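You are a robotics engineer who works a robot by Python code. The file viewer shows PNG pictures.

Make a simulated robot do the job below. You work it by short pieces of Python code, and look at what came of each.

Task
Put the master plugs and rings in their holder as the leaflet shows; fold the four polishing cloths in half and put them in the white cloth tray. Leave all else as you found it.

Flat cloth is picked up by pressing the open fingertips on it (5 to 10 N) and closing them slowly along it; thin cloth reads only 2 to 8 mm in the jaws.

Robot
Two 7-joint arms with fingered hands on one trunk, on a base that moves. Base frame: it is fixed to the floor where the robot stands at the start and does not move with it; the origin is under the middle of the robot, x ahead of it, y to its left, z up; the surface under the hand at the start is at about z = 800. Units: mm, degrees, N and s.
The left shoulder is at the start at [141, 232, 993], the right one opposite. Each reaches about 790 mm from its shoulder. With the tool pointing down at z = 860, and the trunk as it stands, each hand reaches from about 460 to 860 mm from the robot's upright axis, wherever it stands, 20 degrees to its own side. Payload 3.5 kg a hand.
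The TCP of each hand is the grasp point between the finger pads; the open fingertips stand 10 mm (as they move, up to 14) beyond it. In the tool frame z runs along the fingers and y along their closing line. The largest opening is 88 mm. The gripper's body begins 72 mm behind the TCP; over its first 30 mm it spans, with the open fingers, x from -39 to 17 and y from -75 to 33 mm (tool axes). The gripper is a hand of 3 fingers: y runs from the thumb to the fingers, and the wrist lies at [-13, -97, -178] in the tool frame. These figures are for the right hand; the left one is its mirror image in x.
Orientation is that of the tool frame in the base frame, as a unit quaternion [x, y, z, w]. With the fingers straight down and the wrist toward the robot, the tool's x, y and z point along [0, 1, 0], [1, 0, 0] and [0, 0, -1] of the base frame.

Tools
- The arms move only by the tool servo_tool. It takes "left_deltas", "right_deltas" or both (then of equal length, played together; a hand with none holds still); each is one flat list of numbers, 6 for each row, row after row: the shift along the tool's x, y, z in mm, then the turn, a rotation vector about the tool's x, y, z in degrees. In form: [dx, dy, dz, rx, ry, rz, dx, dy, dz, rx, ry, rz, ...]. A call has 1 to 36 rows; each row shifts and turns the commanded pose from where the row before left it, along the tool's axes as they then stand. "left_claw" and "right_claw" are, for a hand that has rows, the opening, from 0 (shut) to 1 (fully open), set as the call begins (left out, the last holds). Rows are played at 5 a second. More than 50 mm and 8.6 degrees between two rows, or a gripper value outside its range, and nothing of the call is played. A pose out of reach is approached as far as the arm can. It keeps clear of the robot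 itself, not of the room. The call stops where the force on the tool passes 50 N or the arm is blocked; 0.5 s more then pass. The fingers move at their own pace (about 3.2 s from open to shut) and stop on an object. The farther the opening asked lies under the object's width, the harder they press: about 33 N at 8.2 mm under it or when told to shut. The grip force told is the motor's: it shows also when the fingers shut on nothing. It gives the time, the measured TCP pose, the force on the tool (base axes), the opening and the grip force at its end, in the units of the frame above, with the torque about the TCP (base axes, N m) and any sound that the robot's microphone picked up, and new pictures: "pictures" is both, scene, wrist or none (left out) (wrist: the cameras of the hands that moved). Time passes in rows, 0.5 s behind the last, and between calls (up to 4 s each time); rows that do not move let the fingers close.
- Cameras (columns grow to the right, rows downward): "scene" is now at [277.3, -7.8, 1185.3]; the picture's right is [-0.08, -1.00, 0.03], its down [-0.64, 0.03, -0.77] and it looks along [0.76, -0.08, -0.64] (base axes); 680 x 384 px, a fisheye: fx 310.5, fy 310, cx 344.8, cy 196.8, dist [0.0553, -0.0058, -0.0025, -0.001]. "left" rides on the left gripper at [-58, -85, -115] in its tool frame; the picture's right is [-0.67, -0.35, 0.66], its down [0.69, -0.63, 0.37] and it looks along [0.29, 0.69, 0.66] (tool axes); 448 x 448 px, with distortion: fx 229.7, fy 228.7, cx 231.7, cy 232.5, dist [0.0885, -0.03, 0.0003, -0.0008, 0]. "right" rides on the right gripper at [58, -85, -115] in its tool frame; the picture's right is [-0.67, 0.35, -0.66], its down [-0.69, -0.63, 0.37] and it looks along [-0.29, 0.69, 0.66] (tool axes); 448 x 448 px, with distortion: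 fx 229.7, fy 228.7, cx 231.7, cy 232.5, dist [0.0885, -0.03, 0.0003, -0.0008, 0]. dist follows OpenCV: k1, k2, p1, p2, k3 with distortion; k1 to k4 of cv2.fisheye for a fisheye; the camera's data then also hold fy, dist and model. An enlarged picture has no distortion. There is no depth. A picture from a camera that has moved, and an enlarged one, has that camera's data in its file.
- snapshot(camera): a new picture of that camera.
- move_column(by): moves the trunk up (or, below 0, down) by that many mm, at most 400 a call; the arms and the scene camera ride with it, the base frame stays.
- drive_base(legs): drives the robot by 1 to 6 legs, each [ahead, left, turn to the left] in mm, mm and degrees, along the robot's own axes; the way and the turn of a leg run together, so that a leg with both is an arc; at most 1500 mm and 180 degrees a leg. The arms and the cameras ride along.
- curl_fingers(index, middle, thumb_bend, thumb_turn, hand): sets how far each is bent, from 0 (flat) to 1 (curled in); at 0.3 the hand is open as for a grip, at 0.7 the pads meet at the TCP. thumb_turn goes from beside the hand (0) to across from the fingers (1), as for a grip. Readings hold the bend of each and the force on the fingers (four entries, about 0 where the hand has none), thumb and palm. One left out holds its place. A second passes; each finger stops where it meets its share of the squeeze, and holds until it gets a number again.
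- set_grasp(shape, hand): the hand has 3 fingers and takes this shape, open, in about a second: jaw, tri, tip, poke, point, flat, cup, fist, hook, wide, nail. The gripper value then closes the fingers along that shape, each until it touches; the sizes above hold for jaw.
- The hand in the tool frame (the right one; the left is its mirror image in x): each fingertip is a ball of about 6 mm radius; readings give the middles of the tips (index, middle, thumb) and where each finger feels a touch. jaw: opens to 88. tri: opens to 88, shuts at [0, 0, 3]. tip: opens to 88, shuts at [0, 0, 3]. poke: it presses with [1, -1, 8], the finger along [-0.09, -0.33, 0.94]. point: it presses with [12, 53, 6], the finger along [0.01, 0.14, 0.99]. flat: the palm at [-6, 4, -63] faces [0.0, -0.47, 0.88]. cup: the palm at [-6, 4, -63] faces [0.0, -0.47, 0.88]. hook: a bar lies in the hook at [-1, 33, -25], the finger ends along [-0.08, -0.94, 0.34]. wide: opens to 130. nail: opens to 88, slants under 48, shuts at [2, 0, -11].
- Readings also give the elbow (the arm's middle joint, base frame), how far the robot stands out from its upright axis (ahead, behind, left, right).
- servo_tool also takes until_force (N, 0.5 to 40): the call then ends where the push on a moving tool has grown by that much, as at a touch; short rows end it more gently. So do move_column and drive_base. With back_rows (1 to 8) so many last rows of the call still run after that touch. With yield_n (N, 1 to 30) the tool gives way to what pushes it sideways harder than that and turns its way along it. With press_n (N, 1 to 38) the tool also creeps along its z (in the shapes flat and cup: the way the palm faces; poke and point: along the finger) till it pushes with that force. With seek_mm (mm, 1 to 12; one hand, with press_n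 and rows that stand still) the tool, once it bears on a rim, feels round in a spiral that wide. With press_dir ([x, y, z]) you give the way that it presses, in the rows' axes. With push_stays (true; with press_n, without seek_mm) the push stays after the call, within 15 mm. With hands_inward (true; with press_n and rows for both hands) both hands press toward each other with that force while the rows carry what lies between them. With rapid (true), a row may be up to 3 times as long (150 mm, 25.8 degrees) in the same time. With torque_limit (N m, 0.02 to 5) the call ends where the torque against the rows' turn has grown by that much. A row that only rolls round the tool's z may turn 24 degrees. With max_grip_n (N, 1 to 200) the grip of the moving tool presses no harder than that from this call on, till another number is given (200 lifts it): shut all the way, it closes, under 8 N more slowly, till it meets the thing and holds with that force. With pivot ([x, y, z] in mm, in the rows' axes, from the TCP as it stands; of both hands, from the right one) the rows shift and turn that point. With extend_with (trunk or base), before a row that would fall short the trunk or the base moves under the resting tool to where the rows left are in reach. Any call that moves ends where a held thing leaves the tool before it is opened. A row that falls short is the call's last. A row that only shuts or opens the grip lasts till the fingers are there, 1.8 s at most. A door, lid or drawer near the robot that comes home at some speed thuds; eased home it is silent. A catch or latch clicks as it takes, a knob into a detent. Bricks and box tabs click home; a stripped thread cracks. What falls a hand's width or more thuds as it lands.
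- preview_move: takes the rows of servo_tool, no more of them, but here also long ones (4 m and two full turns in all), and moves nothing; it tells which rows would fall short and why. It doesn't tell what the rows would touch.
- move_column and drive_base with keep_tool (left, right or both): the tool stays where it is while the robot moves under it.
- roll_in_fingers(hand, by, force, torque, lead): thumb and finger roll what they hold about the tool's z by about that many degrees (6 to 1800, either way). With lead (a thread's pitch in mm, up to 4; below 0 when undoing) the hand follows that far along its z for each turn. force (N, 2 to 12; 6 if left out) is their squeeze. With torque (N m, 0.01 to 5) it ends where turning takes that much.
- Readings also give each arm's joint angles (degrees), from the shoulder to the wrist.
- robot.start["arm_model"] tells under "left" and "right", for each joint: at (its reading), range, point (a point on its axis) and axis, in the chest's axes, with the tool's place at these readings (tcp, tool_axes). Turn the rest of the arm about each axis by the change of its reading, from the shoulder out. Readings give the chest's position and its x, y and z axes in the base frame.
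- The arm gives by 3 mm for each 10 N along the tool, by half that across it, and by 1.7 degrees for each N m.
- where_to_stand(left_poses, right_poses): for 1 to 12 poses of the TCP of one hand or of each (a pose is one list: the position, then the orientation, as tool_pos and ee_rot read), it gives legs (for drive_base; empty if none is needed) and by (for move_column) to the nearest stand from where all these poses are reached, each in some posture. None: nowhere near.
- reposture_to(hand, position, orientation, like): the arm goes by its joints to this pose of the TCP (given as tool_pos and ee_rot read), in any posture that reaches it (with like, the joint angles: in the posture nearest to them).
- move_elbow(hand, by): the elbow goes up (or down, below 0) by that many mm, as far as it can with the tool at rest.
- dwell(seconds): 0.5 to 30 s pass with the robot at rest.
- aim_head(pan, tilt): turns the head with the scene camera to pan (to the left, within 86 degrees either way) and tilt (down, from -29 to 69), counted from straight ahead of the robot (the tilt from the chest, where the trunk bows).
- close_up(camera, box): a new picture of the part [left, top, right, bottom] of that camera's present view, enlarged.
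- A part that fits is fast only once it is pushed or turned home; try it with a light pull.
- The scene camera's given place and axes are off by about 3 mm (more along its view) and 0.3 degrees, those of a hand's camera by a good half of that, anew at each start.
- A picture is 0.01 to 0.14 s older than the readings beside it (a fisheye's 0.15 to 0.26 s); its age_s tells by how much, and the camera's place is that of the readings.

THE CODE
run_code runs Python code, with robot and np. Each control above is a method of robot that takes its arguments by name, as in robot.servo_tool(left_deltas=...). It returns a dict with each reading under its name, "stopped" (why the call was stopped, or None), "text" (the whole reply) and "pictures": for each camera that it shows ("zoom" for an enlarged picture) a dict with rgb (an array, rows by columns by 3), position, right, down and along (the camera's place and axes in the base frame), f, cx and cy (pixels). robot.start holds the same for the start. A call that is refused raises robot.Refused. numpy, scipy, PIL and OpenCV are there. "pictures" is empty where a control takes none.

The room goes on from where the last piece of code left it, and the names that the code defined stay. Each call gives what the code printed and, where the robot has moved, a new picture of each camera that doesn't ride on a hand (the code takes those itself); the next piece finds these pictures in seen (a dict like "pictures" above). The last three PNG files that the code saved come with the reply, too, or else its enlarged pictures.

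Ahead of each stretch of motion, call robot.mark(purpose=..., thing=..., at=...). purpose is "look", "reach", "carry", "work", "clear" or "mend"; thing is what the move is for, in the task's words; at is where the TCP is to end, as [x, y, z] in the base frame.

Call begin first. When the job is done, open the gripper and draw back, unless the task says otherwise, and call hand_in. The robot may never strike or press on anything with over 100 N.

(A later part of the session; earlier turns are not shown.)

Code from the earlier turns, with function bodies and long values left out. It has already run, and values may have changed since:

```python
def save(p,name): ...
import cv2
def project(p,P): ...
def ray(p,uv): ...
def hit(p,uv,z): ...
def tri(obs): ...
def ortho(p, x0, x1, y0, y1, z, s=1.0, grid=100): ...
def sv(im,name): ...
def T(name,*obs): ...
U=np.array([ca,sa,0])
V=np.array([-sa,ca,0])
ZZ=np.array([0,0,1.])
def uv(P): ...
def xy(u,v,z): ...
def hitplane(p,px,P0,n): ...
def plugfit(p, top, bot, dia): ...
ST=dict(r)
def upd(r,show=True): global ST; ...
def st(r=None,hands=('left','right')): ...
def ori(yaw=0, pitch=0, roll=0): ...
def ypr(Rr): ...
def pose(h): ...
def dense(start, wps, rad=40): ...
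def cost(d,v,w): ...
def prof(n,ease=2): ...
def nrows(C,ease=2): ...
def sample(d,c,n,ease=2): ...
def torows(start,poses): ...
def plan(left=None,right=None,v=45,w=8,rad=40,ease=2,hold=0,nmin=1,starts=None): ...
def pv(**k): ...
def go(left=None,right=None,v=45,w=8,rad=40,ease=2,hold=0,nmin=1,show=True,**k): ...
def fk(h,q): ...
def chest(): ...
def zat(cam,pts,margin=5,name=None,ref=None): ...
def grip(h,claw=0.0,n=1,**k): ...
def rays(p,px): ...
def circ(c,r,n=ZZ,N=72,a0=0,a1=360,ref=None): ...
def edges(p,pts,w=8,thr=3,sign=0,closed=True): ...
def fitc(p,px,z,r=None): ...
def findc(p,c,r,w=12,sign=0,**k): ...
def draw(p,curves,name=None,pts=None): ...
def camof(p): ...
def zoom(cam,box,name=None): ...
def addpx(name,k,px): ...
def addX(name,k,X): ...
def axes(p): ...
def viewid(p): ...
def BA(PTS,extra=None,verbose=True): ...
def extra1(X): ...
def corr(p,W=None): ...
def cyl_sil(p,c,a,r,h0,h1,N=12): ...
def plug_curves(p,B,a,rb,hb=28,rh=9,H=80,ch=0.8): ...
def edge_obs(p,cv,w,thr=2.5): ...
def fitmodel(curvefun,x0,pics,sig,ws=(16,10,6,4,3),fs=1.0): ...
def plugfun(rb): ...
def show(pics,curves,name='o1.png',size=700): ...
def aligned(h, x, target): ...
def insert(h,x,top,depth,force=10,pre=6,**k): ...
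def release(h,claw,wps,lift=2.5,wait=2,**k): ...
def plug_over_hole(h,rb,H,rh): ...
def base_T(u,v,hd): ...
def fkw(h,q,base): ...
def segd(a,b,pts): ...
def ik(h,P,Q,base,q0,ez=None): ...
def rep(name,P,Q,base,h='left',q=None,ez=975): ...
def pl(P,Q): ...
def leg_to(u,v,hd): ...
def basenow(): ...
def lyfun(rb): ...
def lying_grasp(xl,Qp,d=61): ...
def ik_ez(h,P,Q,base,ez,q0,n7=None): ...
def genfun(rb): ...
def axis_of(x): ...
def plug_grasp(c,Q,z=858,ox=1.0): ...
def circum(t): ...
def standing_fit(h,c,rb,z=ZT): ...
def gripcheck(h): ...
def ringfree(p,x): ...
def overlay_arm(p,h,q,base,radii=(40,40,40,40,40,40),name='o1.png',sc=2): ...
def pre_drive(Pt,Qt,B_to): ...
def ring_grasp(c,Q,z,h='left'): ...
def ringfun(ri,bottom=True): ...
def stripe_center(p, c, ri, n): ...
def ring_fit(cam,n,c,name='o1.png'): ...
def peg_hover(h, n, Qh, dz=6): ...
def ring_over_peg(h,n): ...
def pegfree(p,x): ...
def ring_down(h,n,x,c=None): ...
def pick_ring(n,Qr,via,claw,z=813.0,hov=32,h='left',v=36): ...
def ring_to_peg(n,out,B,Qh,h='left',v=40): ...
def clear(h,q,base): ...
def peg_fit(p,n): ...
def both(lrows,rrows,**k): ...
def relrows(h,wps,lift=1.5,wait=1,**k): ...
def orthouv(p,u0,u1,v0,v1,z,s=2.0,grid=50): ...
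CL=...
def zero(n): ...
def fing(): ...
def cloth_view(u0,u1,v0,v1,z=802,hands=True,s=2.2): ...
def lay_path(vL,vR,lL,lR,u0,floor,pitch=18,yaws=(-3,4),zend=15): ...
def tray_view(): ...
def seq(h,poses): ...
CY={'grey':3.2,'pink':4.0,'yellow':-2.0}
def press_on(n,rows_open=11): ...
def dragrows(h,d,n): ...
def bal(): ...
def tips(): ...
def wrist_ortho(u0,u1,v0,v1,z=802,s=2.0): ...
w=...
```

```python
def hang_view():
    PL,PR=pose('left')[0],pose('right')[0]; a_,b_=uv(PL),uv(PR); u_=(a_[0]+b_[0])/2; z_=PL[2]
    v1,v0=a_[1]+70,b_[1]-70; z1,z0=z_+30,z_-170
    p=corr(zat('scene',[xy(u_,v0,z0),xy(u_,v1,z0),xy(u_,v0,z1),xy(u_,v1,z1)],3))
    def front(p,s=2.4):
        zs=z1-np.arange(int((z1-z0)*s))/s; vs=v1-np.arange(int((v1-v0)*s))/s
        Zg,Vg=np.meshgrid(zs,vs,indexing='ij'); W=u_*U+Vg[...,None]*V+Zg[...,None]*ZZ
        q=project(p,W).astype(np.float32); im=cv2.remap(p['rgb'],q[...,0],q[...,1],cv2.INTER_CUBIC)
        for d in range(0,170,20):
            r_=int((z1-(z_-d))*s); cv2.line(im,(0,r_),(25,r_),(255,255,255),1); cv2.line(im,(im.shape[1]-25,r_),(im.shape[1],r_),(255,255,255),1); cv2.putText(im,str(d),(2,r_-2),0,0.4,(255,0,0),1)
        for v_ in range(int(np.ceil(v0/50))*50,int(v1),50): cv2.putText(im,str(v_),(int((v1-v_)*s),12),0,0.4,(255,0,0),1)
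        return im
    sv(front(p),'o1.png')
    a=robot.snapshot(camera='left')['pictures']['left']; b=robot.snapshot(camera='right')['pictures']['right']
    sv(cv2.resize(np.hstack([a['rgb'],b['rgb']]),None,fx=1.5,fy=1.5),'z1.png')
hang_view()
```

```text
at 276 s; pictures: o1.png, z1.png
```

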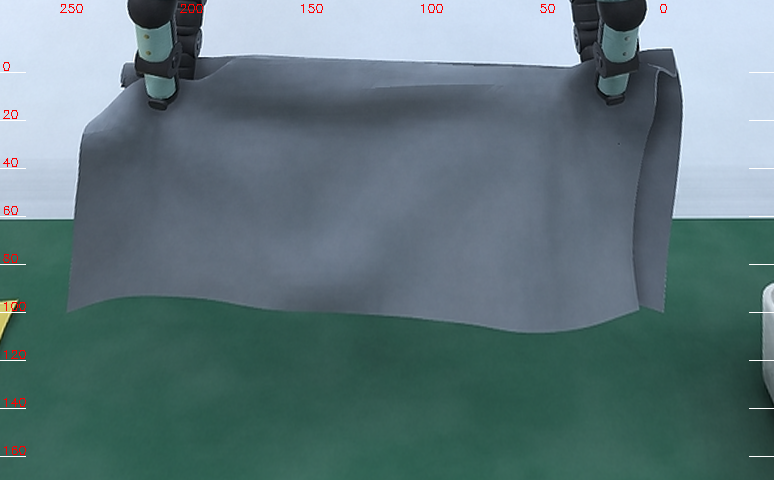

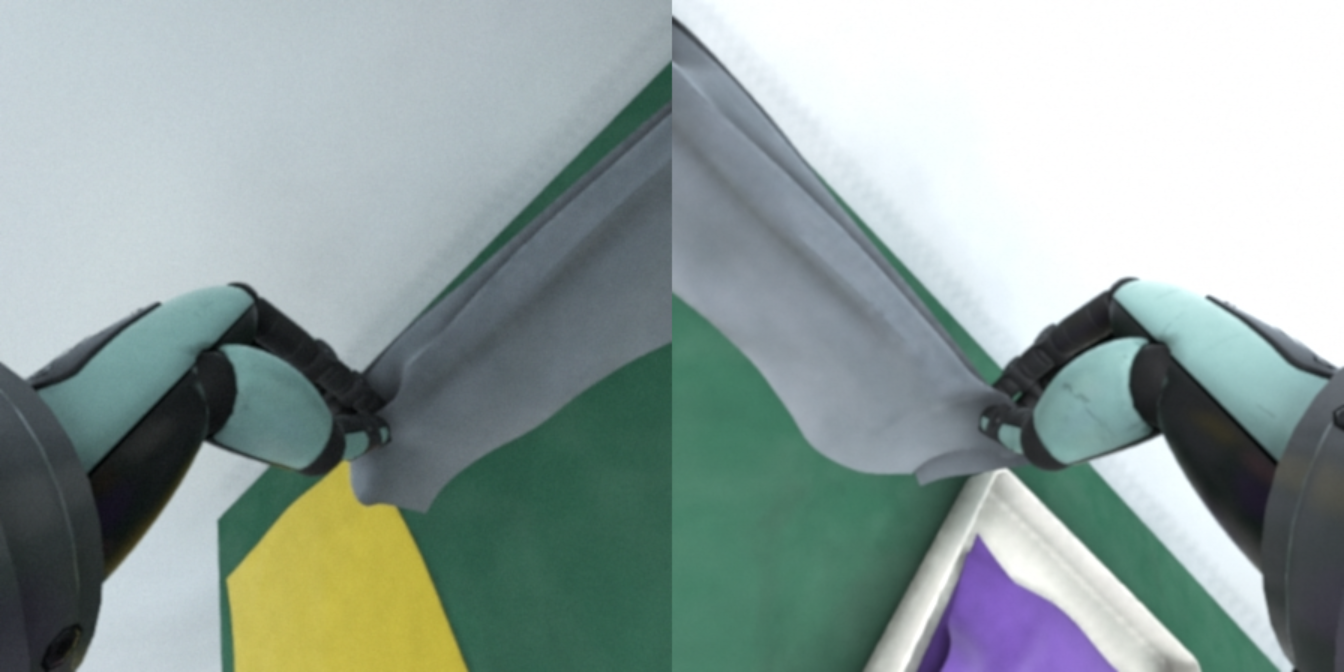

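```python
robot.mark(purpose='carry',thing='grey polishing cloth',at=list(xy(890,-143,918)))
r=upd(robot.drive_base(legs=[leg_to(120,-195,0)])); print(basenow())
LP=lay_path(-143.5,-326.5,98,102,890,810,zend=20)
for h in LP: print(h,[np.round(uv(x[0]),1) for x in LP[h]])
w={h:[(xy(875,uv(LP[h][0][0])[1],975),LP[h][0][1],25),LP[h][0][:2]] for h in LP}
print(robot.preview_move(**plan(**w,v=22))['text'].split('\n')[0])
```

```text
t 278.8 stopped: None base [167.5, -153.0, 15.4] chest [248.0, -130.6, 985.1]
  left [846.2 140.5 979.9] uv [853.4 -86.3 979.9] ypr [-2.   3.9 -0.1] F [-1.6, -0.7, 0.3] w 1.0 g 14.2 elb [ 555.  111. 1028.] q [109.8, 42.0, -47.5, 69.3, 88.5, -105.8, 75.8]
  right [894.8 -36.1 979.3] uv [ 854.  -269.4  979.3] ypr [ 4.1  4.  -0.1] F [0.7, 2.0, -1.2] w 5.6 g 14.1 elb [ 534. -485. 1114.] q [130.1, 46.7, -87.4, 67.7, -120.2, 79.6, -153.0]
(np.float64(121.5), np.float64(-191.6), 0.2)
left [array([ 890. , -143.5,  916. ]), array([ 866. , -143.5,  898. ]), array([ 797. , -143.5,  830. ])]
right [array([ 890. , -326.5,  920. ]), array([ 866. , -326.5,  902. ]), array([ 793. , -326.5,  830. ])]
every row is in reach
at 279 s; pictures: scene
```

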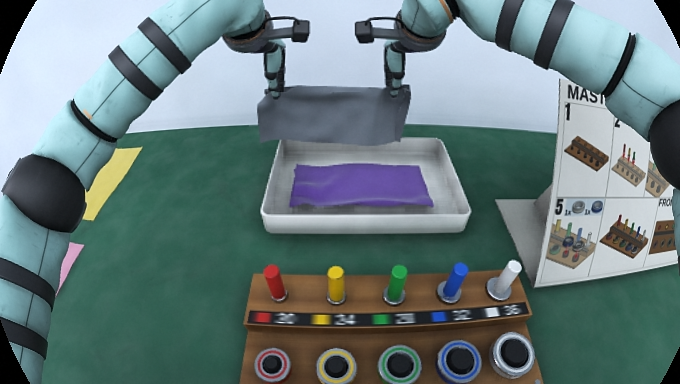

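```python
B=tuple(float(x) for x in basenow())
try:
    q=np.array(ST['right_joint angles'])
    for i,x in enumerate([pose('right')]+LP['right']): q=rep(str(i),x[0],x[1],B,'right',q,ez=None)
except Exception as e: print(e)
```

```text
too many values to unpack (expected 2)
at 279 s; pictures: none, as the robot has not moved
```

```python
Bt=base_T(*B); q=np.array(ST['right_joint angles'])
for i,x in enumerate([pose('right')]+LP['right']): q=rep(str(i),x[0],x[1],Bt,'right',q,ez=None)
```

```text
0          err   0.0 q [ 129.   46.  -87.   67. -120.   79. -153.] elb [ 534. -485. 1114.] clr [170. 121. 157. 237. 221.]
1          err   0.0 q [ 120.   50.  -87.   66. -121.   68. -153.] elb [ 539. -516. 1075.] clr [146.  55.  91. 181. 213.]
2          err   0.0 q [ 119.   55.  -87.   79. -128.   67. -143.] elb [ 530. -542. 1072.] clr [153.  57.  87. 179. 194.]
3          err   0.0 q [ 107.   65.  -86.  109. -162.   72. -114.] elb [ 508. -596. 1032.] clr [152.  67.  88. 176. 151.]
at 279 s; pictures: none, as the robot has not moved
```

```python
robot.mark(purpose='work',thing='grey polishing cloth',at=list(LP['left'][2][0]))
w={h:[(xy(882,uv(LP[h][0][0])[1],972),LP[h][0][1],25),LP[h][0][:2]] for h in LP}
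r=go(**w,v=20)
a=tray_view()
```

```text
t 281.7 stopped: None base [167.4, -152.8, 15.4] chest [248.0, -130.0, 985.1]
  left [896.2  95.8 916.8] uv [ 890.  -142.5  916.8] ypr [-2.7  6.  -0. ] F [-0.8, -1.2, 0.3] w 1.0 g 14.4 elb [ 564.   58. 1001.] q [108.0, 30.8, -50.8, 57.6, 75.1, -92.1, 70.5]
  right [943.9 -81.3 920. ] uv [ 889.6 -325.9  920. ] ypr [ 4.1  6.1 -0.1] F [-0.5, 2.8, 0.1] w 5.6 g 14.0 elb [ 538. -517. 1076.] q [121.2, 51.0, -86.9, 67.4, -121.4, 68.6, -152.7]
  TEXT: ["left joints allow a turn about the tool's z of: [60.0, -40.0]", "right joints allow a turn about the tool's z of: [60.0, -10.0]"]
at 282 s; pictures: scene, o1.png, z1.png
```

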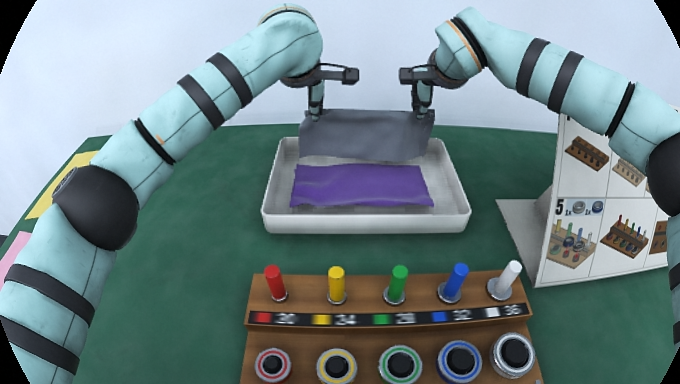

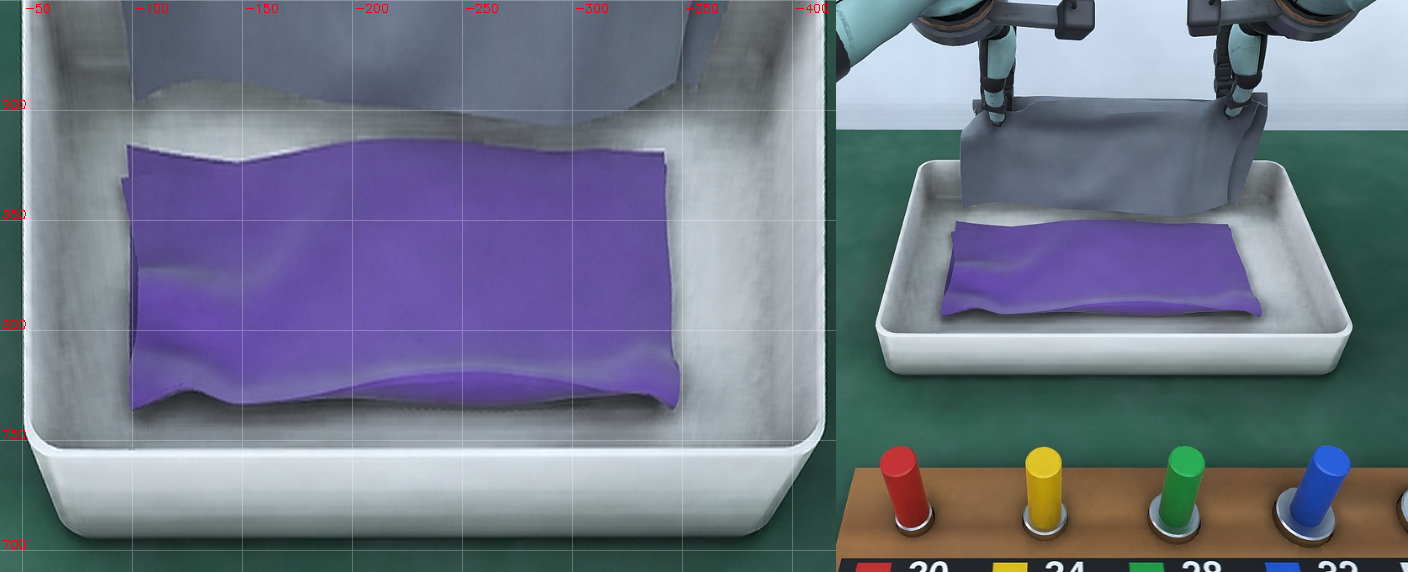

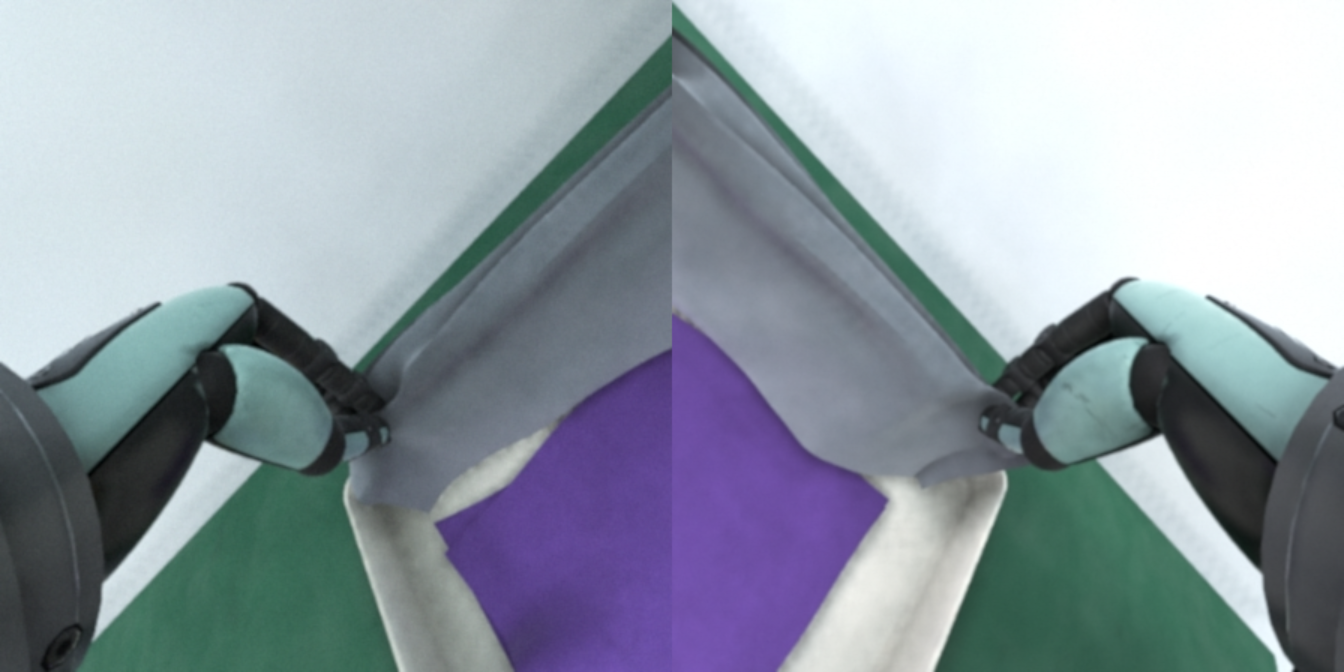

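```python
w={h:[LP[h][1],LP[h][2]] for h in LP}
r=go(**w,v=13)
a=tray_view()
```

```text
t 284.7 stopped: None base [167.4, -152.8, 15.4] chest [247.3, -130.2, 985.4]
  left [805.3  71.3 830. ] uv [ 795.8 -142.3  830. ] ypr [-3.2 17.7  0. ] F [0.3, -1.5, 0.5] w 1.0 g 13.9 elb [541. 142. 925.] q [89.9, 42.4, -56.8, 101.0, 57.7, -97.5, 99.8]
  right [ 850.6 -106.9  830.3] uv [ 792.8 -326.2  830.3] ypr [ 3.8 17.8  0.2] F [0.5, 2.2, -0.3] w 5.5 g 14.8 elb [ 507. -593. 1046.] q [111.7, 65.1, -91.2, 109.6, -160.1, 69.9, -111.4]
  TEXT: ["left joints allow a turn about the tool's z of: [150.0, -60.0]", "right joints allow a turn about the tool's z of: [330.0, -40.0]"]
at 285 s; pictures: scene, o1.png, z1.png
```

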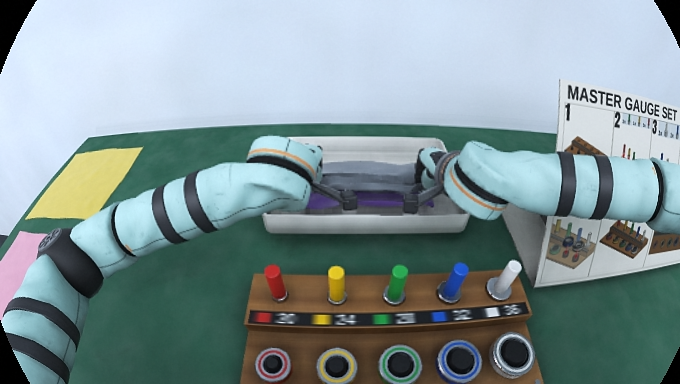

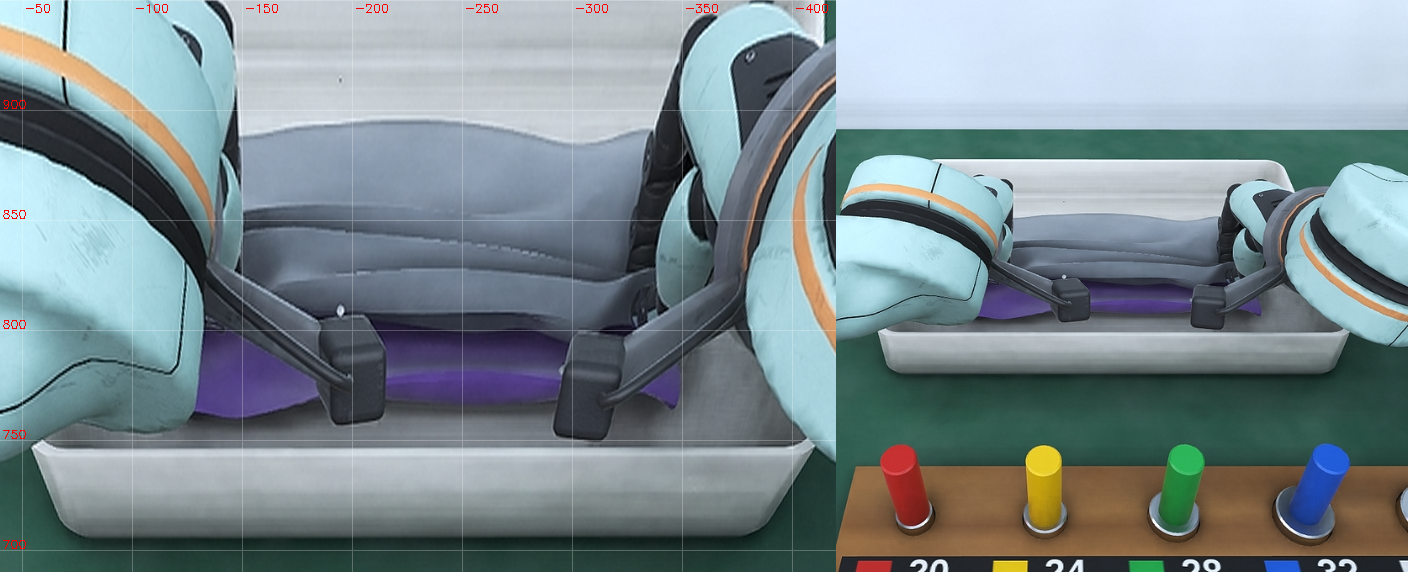

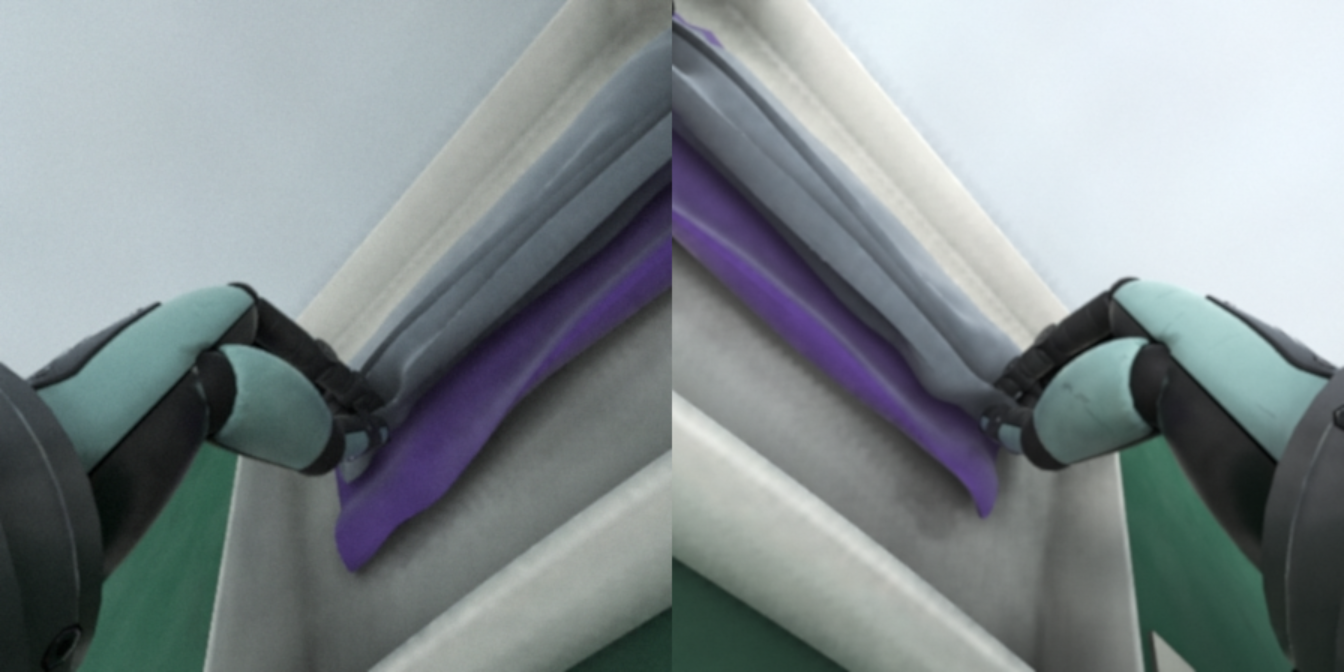

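```python
robot.mark(purpose='clear',thing='grey polishing cloth',at=list(xy(765,-142,920)))
def rel_poses(h):
    P,Q=pose(h); u_,v_,z_=uv(P); yw=ypr(Q)[0]
    return [(xy(u_+du,v_,z_+dz),ori(yw,p)) for du,dz,p in[(0,0,18),(-3,0,18),(-8,0,18),(-15,1,18),(-22,4,18),(-28,12,17),(-31,26,15),(-32,46,12),(-32,68,9),(-32,84,6),(-32,92,5)]]
r=both(seq('left',rel_poses('left')),seq('right',rel_poses('right')),left_claw=0.35,right_claw=0.35)
```

```text
t 288.0 stopped: None base [167.4, -152.8, 15.4] chest [247.2, -130.3, 985.4]
  left [775.2  62.8 921.2] uv [ 764.5 -142.6  921.2] ypr [-3.3  5.2 -0.1] F [-0.3, -0.7, -0.9] w 30.9 g 0.1 elb [552. 129. 994.] q [102.8, 43.6, -51.3, 97.0, 89.6, -114.6, 101.6]
  right [ 819.5 -114.8  922. ] uv [ 760.7 -325.6  922. ] ypr [ 4.   4.9 -0.2] F [1.0, 1.5, -1.1] w 30.6 g 0.0 elb [ 491. -588. 1103.] q [125.3, 67.6, -87.8, 105.5, -130.9, 79.5, -134.1]
  TEXT: ["left joints allow a turn about the tool's z of: [130.0, -90.0]", "right joints allow a turn about the tool's z of: [140.0, -30.0]"]
at 288 s; pictures: scene
```

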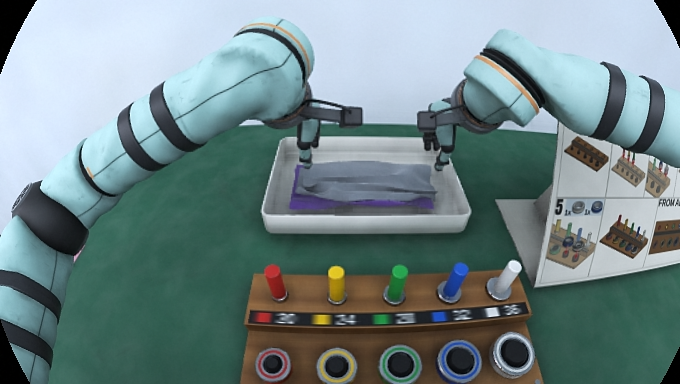

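```python
a=tray_view()
```

```text
at 288 s; pictures: o1.png, z1.png
```

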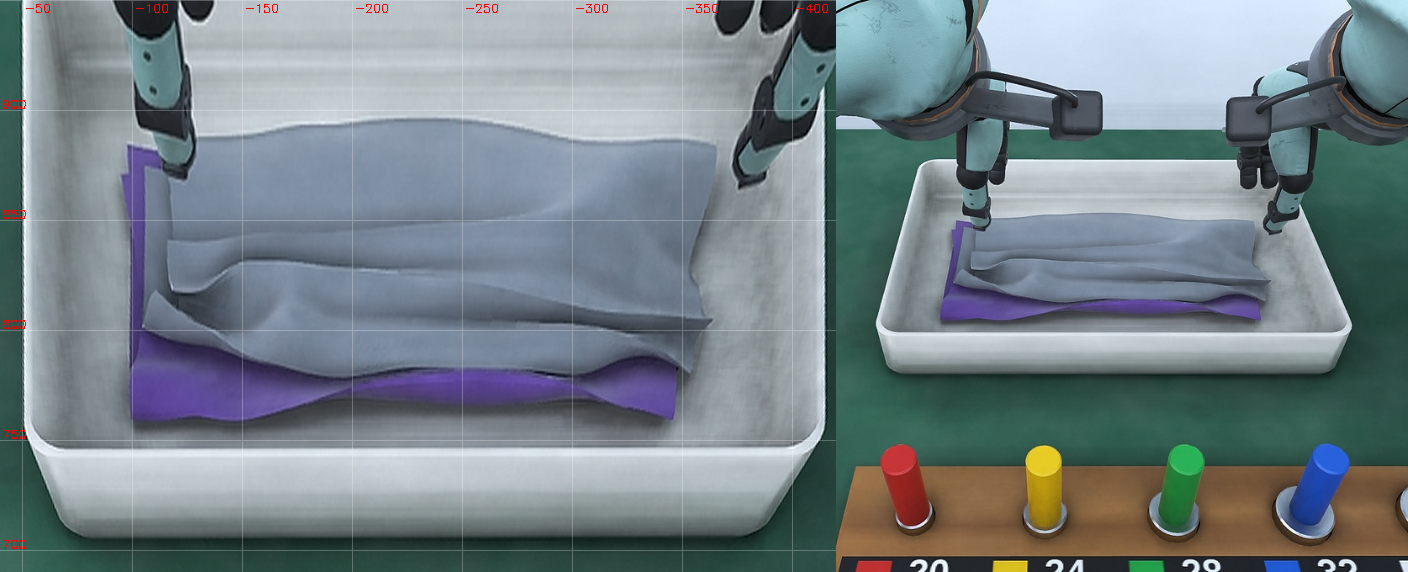

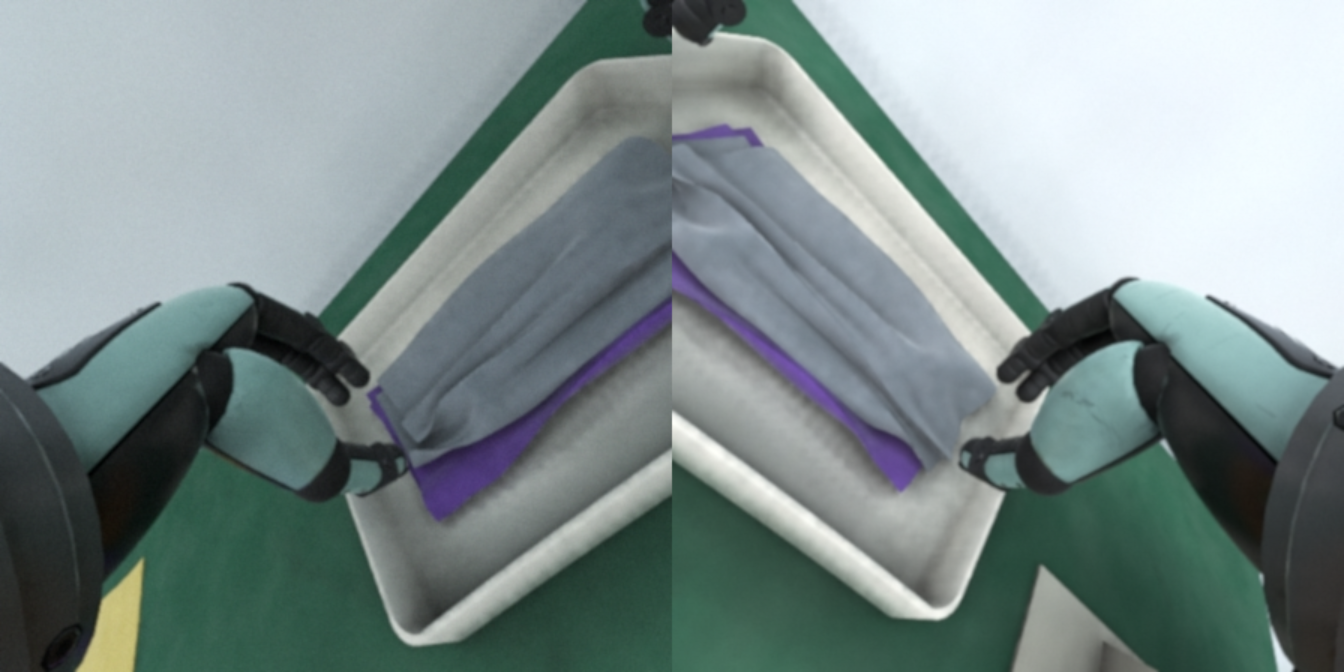

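```python
box=[xy(750,-90,805),xy(900,-90,805),xy(750,-370,805),xy(900,-370,835)]
p1=zat('scene',box,3); p2=zat('left',box,5); p3=zat('right',box,5)
sv(cv2.resize(p1['rgb'],None,fx=2,fy=2,interpolation=cv2.INTER_CUBIC),'o1.png')
sv(cv2.resize(np.hstack([p2['rgb'],p3['rgb']]),None,fx=1.7,fy=1.7,interpolation=cv2.INTER_CUBIC),'z1.png')
print(p1['rgb'].shape,p2['rgb'].shape)
```

```text
(680, 680, 3) (448, 448, 3)
at 288 s; pictures: o1.png, z1.png
```

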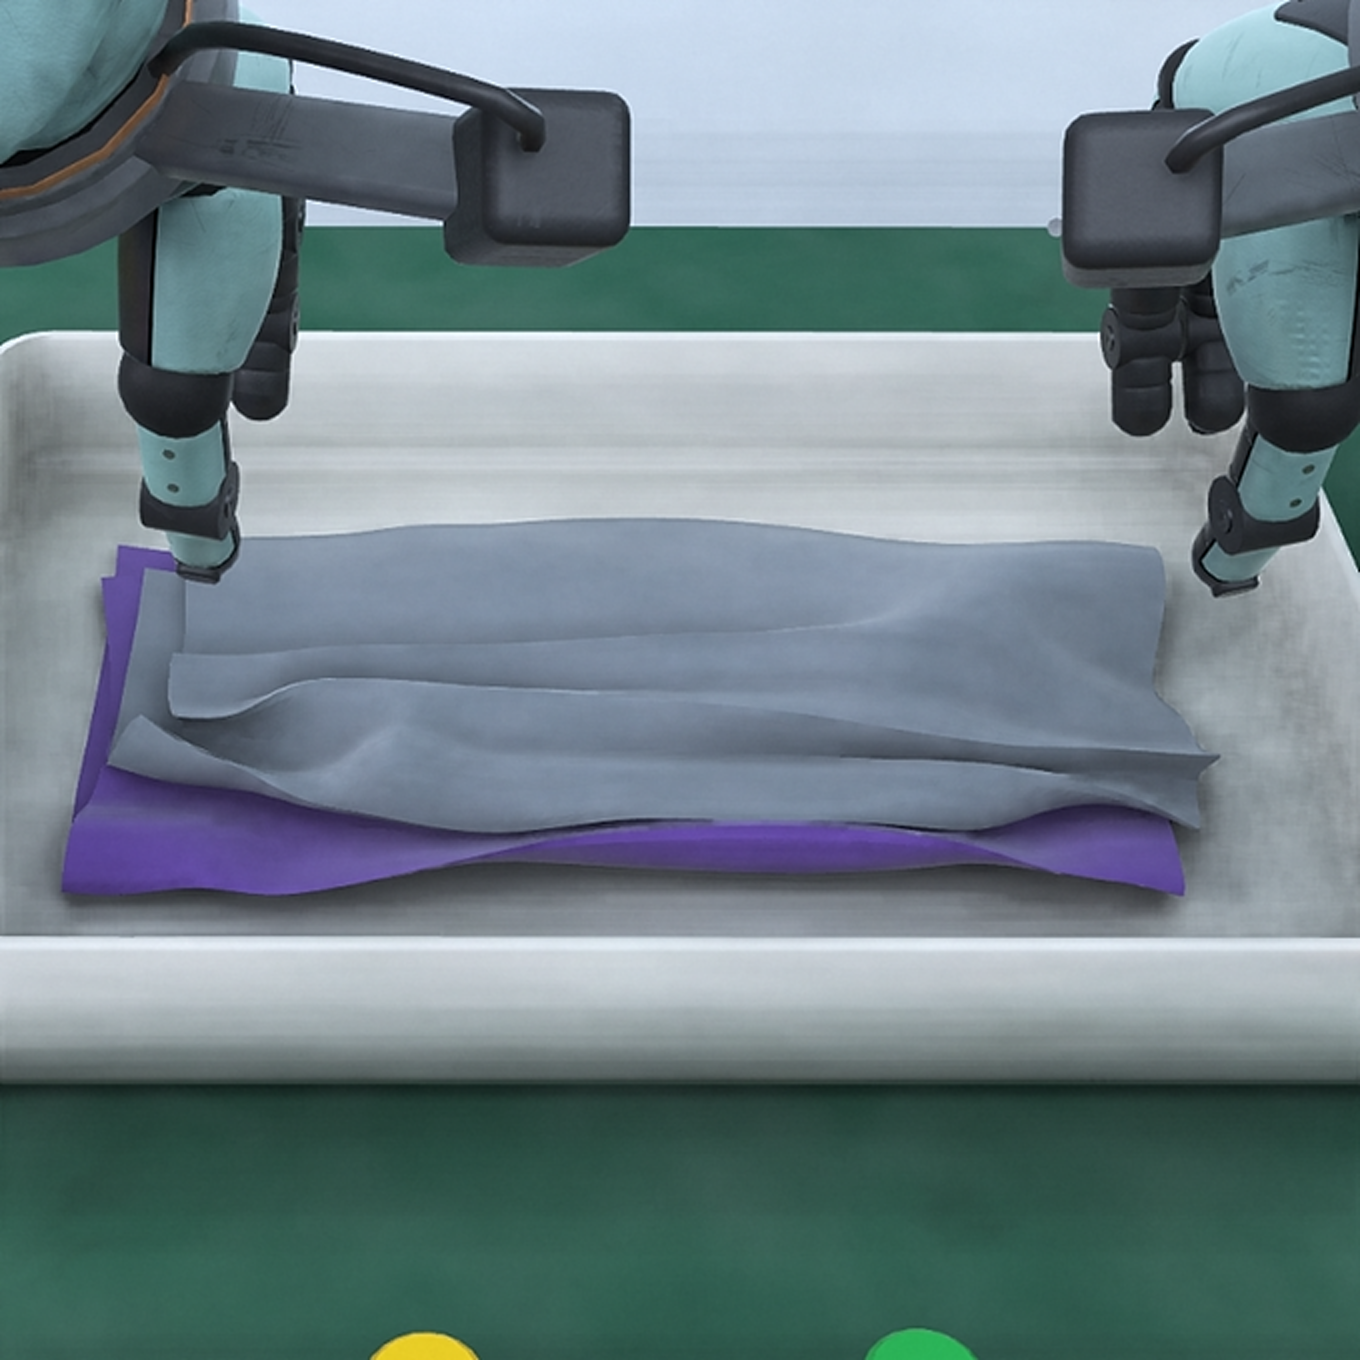

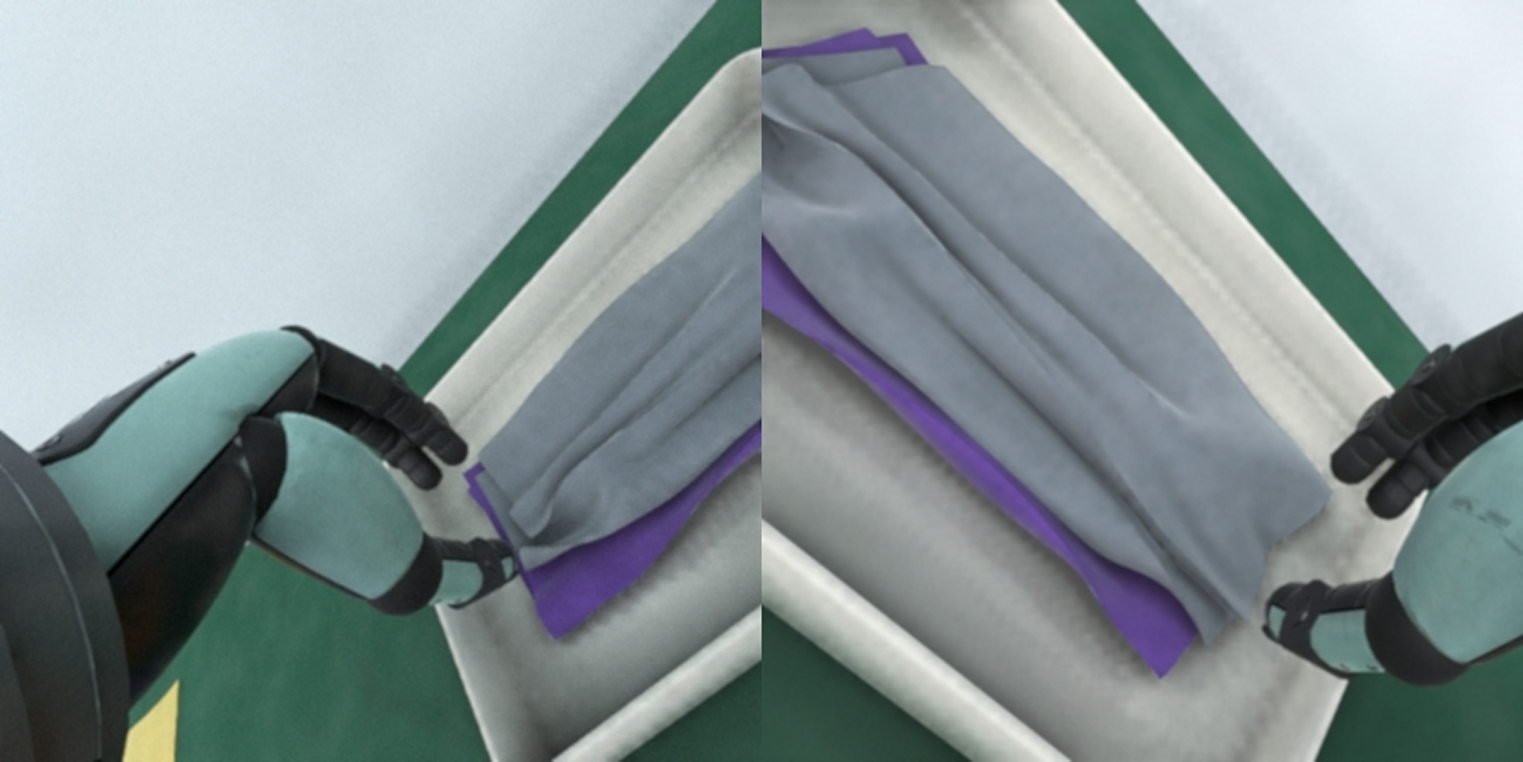

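```python
robot.mark(purpose='reach',thing='yellow polishing cloth',at=list(xy(846,531,812)))
r=upd(robot.drive_base(legs=[leg_to(76,415,0)])); print(basenow())
```

```text
t 291.5 stopped: None base [-36.4, 419.2, 15.2] chest [46.4, 439.7, 985.3]
  left [575.  631.1 920.8] uv [720.4 458.3 920.8] ypr [-3.4  5.1  0. ] F [0.6, -0.3, 0.8] w 30.9 g 0.1 elb [509. 732. 993.] q [102.7, 43.6, -51.3, 97.0, 89.6, -114.6, 101.6]
  right [618.7 453.3 921.7] uv [715.9 275.2 921.7] ypr [ 3.8  4.9 -0.2] F [0.8, 2.0, -0.2] w 30.6 g 0.1 elb [ 444.   15. 1103.] q [125.3, 67.6, -87.8, 105.5, -130.9, 79.5, -134.2]
(np.float64(74.8), np.float64(414.1), 0.0)
at 292 s; pictures: scene
```

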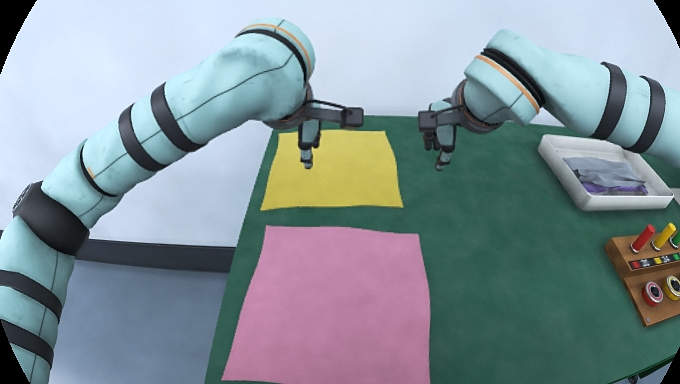

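```python
a=cloth_view(680,1010,270,600,hands=False); wrist_ortho(680,1010,270,600)
```

```text
at 292 s; pictures: o1.png, w1.png
```

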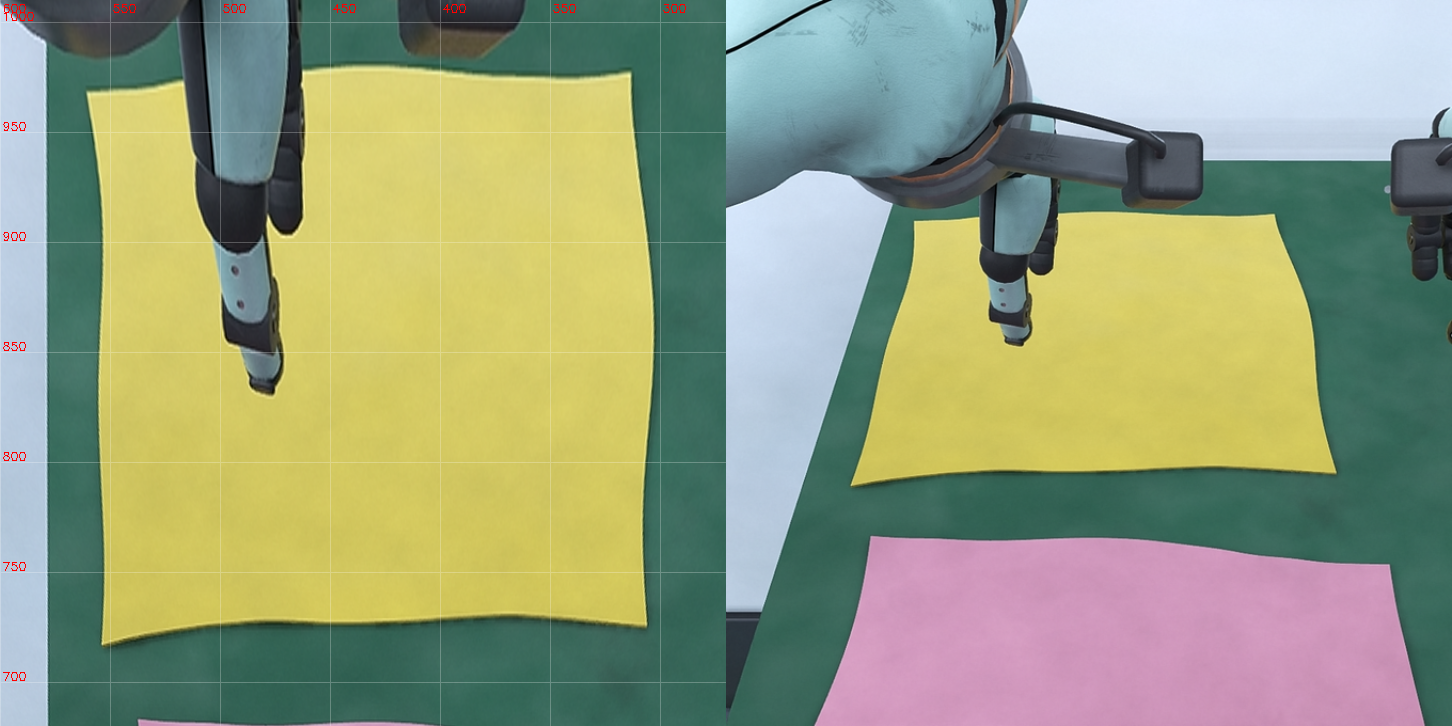

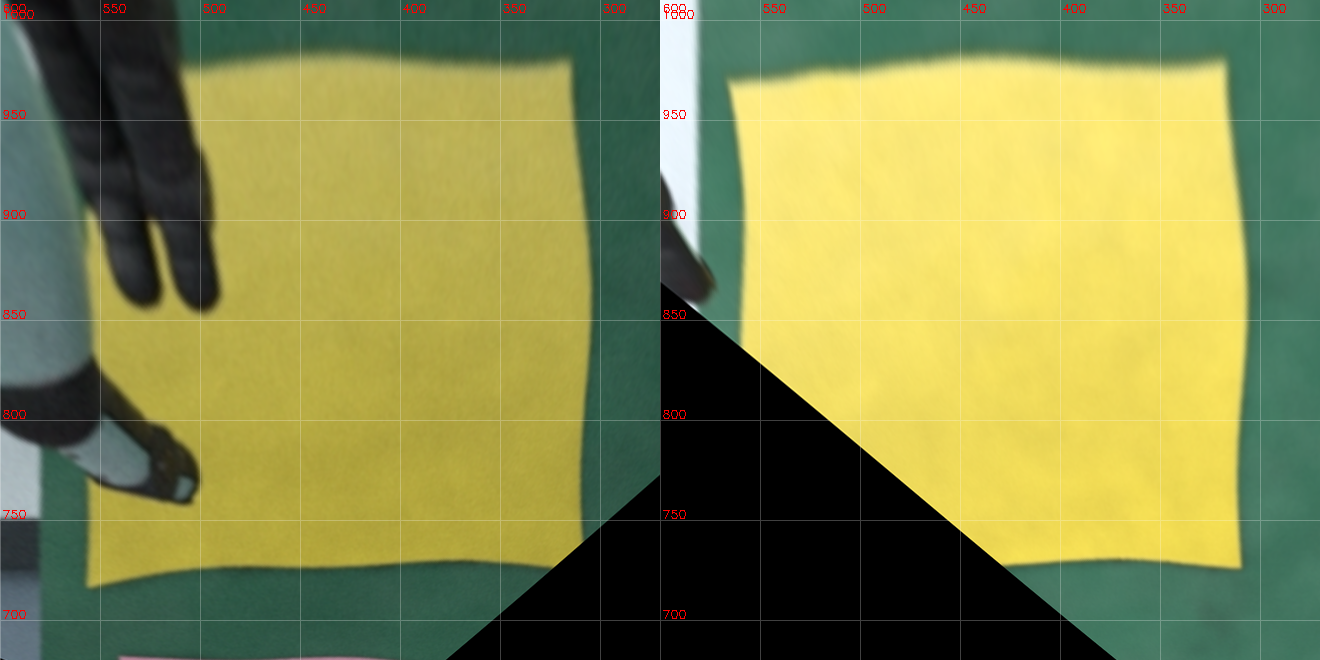

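```python
CL['yellow']=((849,526),(854,335)); CY['yellow']=-1.5
def press_on(n,claw=0.72,pl=0.2,pr=0.2,zv=865,v=32):
    (cl,cr),yw=CL[n],CY[n]; QL,QR=ori(yw-2,pl),ori(yw+2,pr)
    w=dict(left=[(xy(*cl,zv),QL,35),(xy(*cl,813),QL)],right=[(xy(*cr,zv),QR,35),(xy(*cr,813.5),QR)])
    t=robot.preview_move(**plan(**w))['text']; print(t.split('\n')[0]); assert t.startswith('every'),t
    r=go(**w,v=v,nmin=9,left_claw=claw,right_claw=claw); assert not r['stopped']
    robot.mark(purpose='work',thing=n+' polishing cloth',at=list(xy(*cl,810)))
    r=both(zero(4),zero(4),press_n=9); tips()
robot.mark(purpose='reach',thing='yellow polishing cloth',at=list(xy(849,526,812)))
press_on('yellow')
```

```text
every row is in reach
t 294.3 stopped: None base [-36.3, 419.0, 15.2] chest [46.4, 441.3, 985.4]
  left [681.1 730.8 813.6] uv [848.9 526.7 813.6] ypr [-3.6  0.4 -0.3] F [-0.4, -0.3, 0.4] w 63.1 g 0.1 elb [512. 705. 943.] q [95.3, 35.5, -48.2, 59.8, 73.0, -85.3, 62.0]
  right [736.5 548.9 813.9] uv [854.7 336.6 813.9] ypr [0.6 0.1 0.1] F [-0.8, 2.2, 0.0] w 63.8 g 0.0 elb [ 518.  157. 1021.] q [114.0, 34.8, -88.3, 52.8, -123.1, 66.9, -148.0]
  TEXT: ["left joints allow a turn about the tool's z of: [50.0, -50.0]", "right joints allow a turn about the tool's z of: [40.0, -10.0]"]
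t 295.6 stopped: None base [-36.3, 419.0, 15.2] chest [43.3, 440.4, 986.0]
  left [680.3 730.9 810.1] uv [848.1 527.  810.1] ypr [-3.5  0.6 -0.2] F [-0.3, 0.2, 10.1] w 63.1 g 0.0 elb [511. 704. 941.] q [94.9, 35.1, -48.4, 59.0, 72.3, -84.2, 61.4]
  right [735.8 548.5 809.8] uv [853.9 336.4 809.8] ypr [ 0.6  0.3 -0. ] F [0.9, 2.3, 11.2] w 63.4 g 0.1 elb [ 519.  159. 1016.] q [113.3, 34.1, -88.3, 51.6, -123.0, 66.2, -148.1]
  TEXT: ["left joints allow a turn about the tool's z of: [50.0, -50.0]", "right joints allow a turn about the tool's z of: [40.0, -10.0]"]
  left [[885.1, 520.4, 807.2], [885.9, 533.4, 807.7], [810.9, 529.5, 805.7]] [0.41, 0.41, 0.41, 0.99]
  right [[890.7, 341.8, 806.8], [892.4, 328.1, 807.1], [816.3, 335.3, 806.4]] [0.42, 0.41, 0.41, 0.99]
at 296 s; pictures: scene
```

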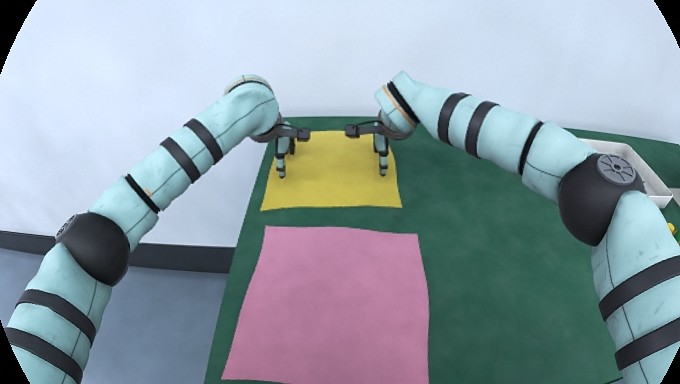

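```python
bal(); fing(); a=cloth_view(680,1010,270,600)
```

```text
left M tool [-0.29  0.33 -0.23] F tool [  0.2  -0.1 -10.1]
  right M tool [ 0.21 -0.37  0.27] F tool [  2.    1.6 -11.2]
  left [[-4.3, 37.3, 3.3], [8.7, 37.3, 2.8], [0.3, -37.4, 4.0]] [0.0, 0.1, 0.0, 0.0, 0.0, 0.1]
  right [[5.0, 36.9, 3.2], [-8.7, 38.4, 2.9], [-0.7, -37.6, 3.2]] [0.0, 0.0, 0.0, 0.0, 0.0, 0.0]
at 296 s; pictures: o1.png, z1.png
```

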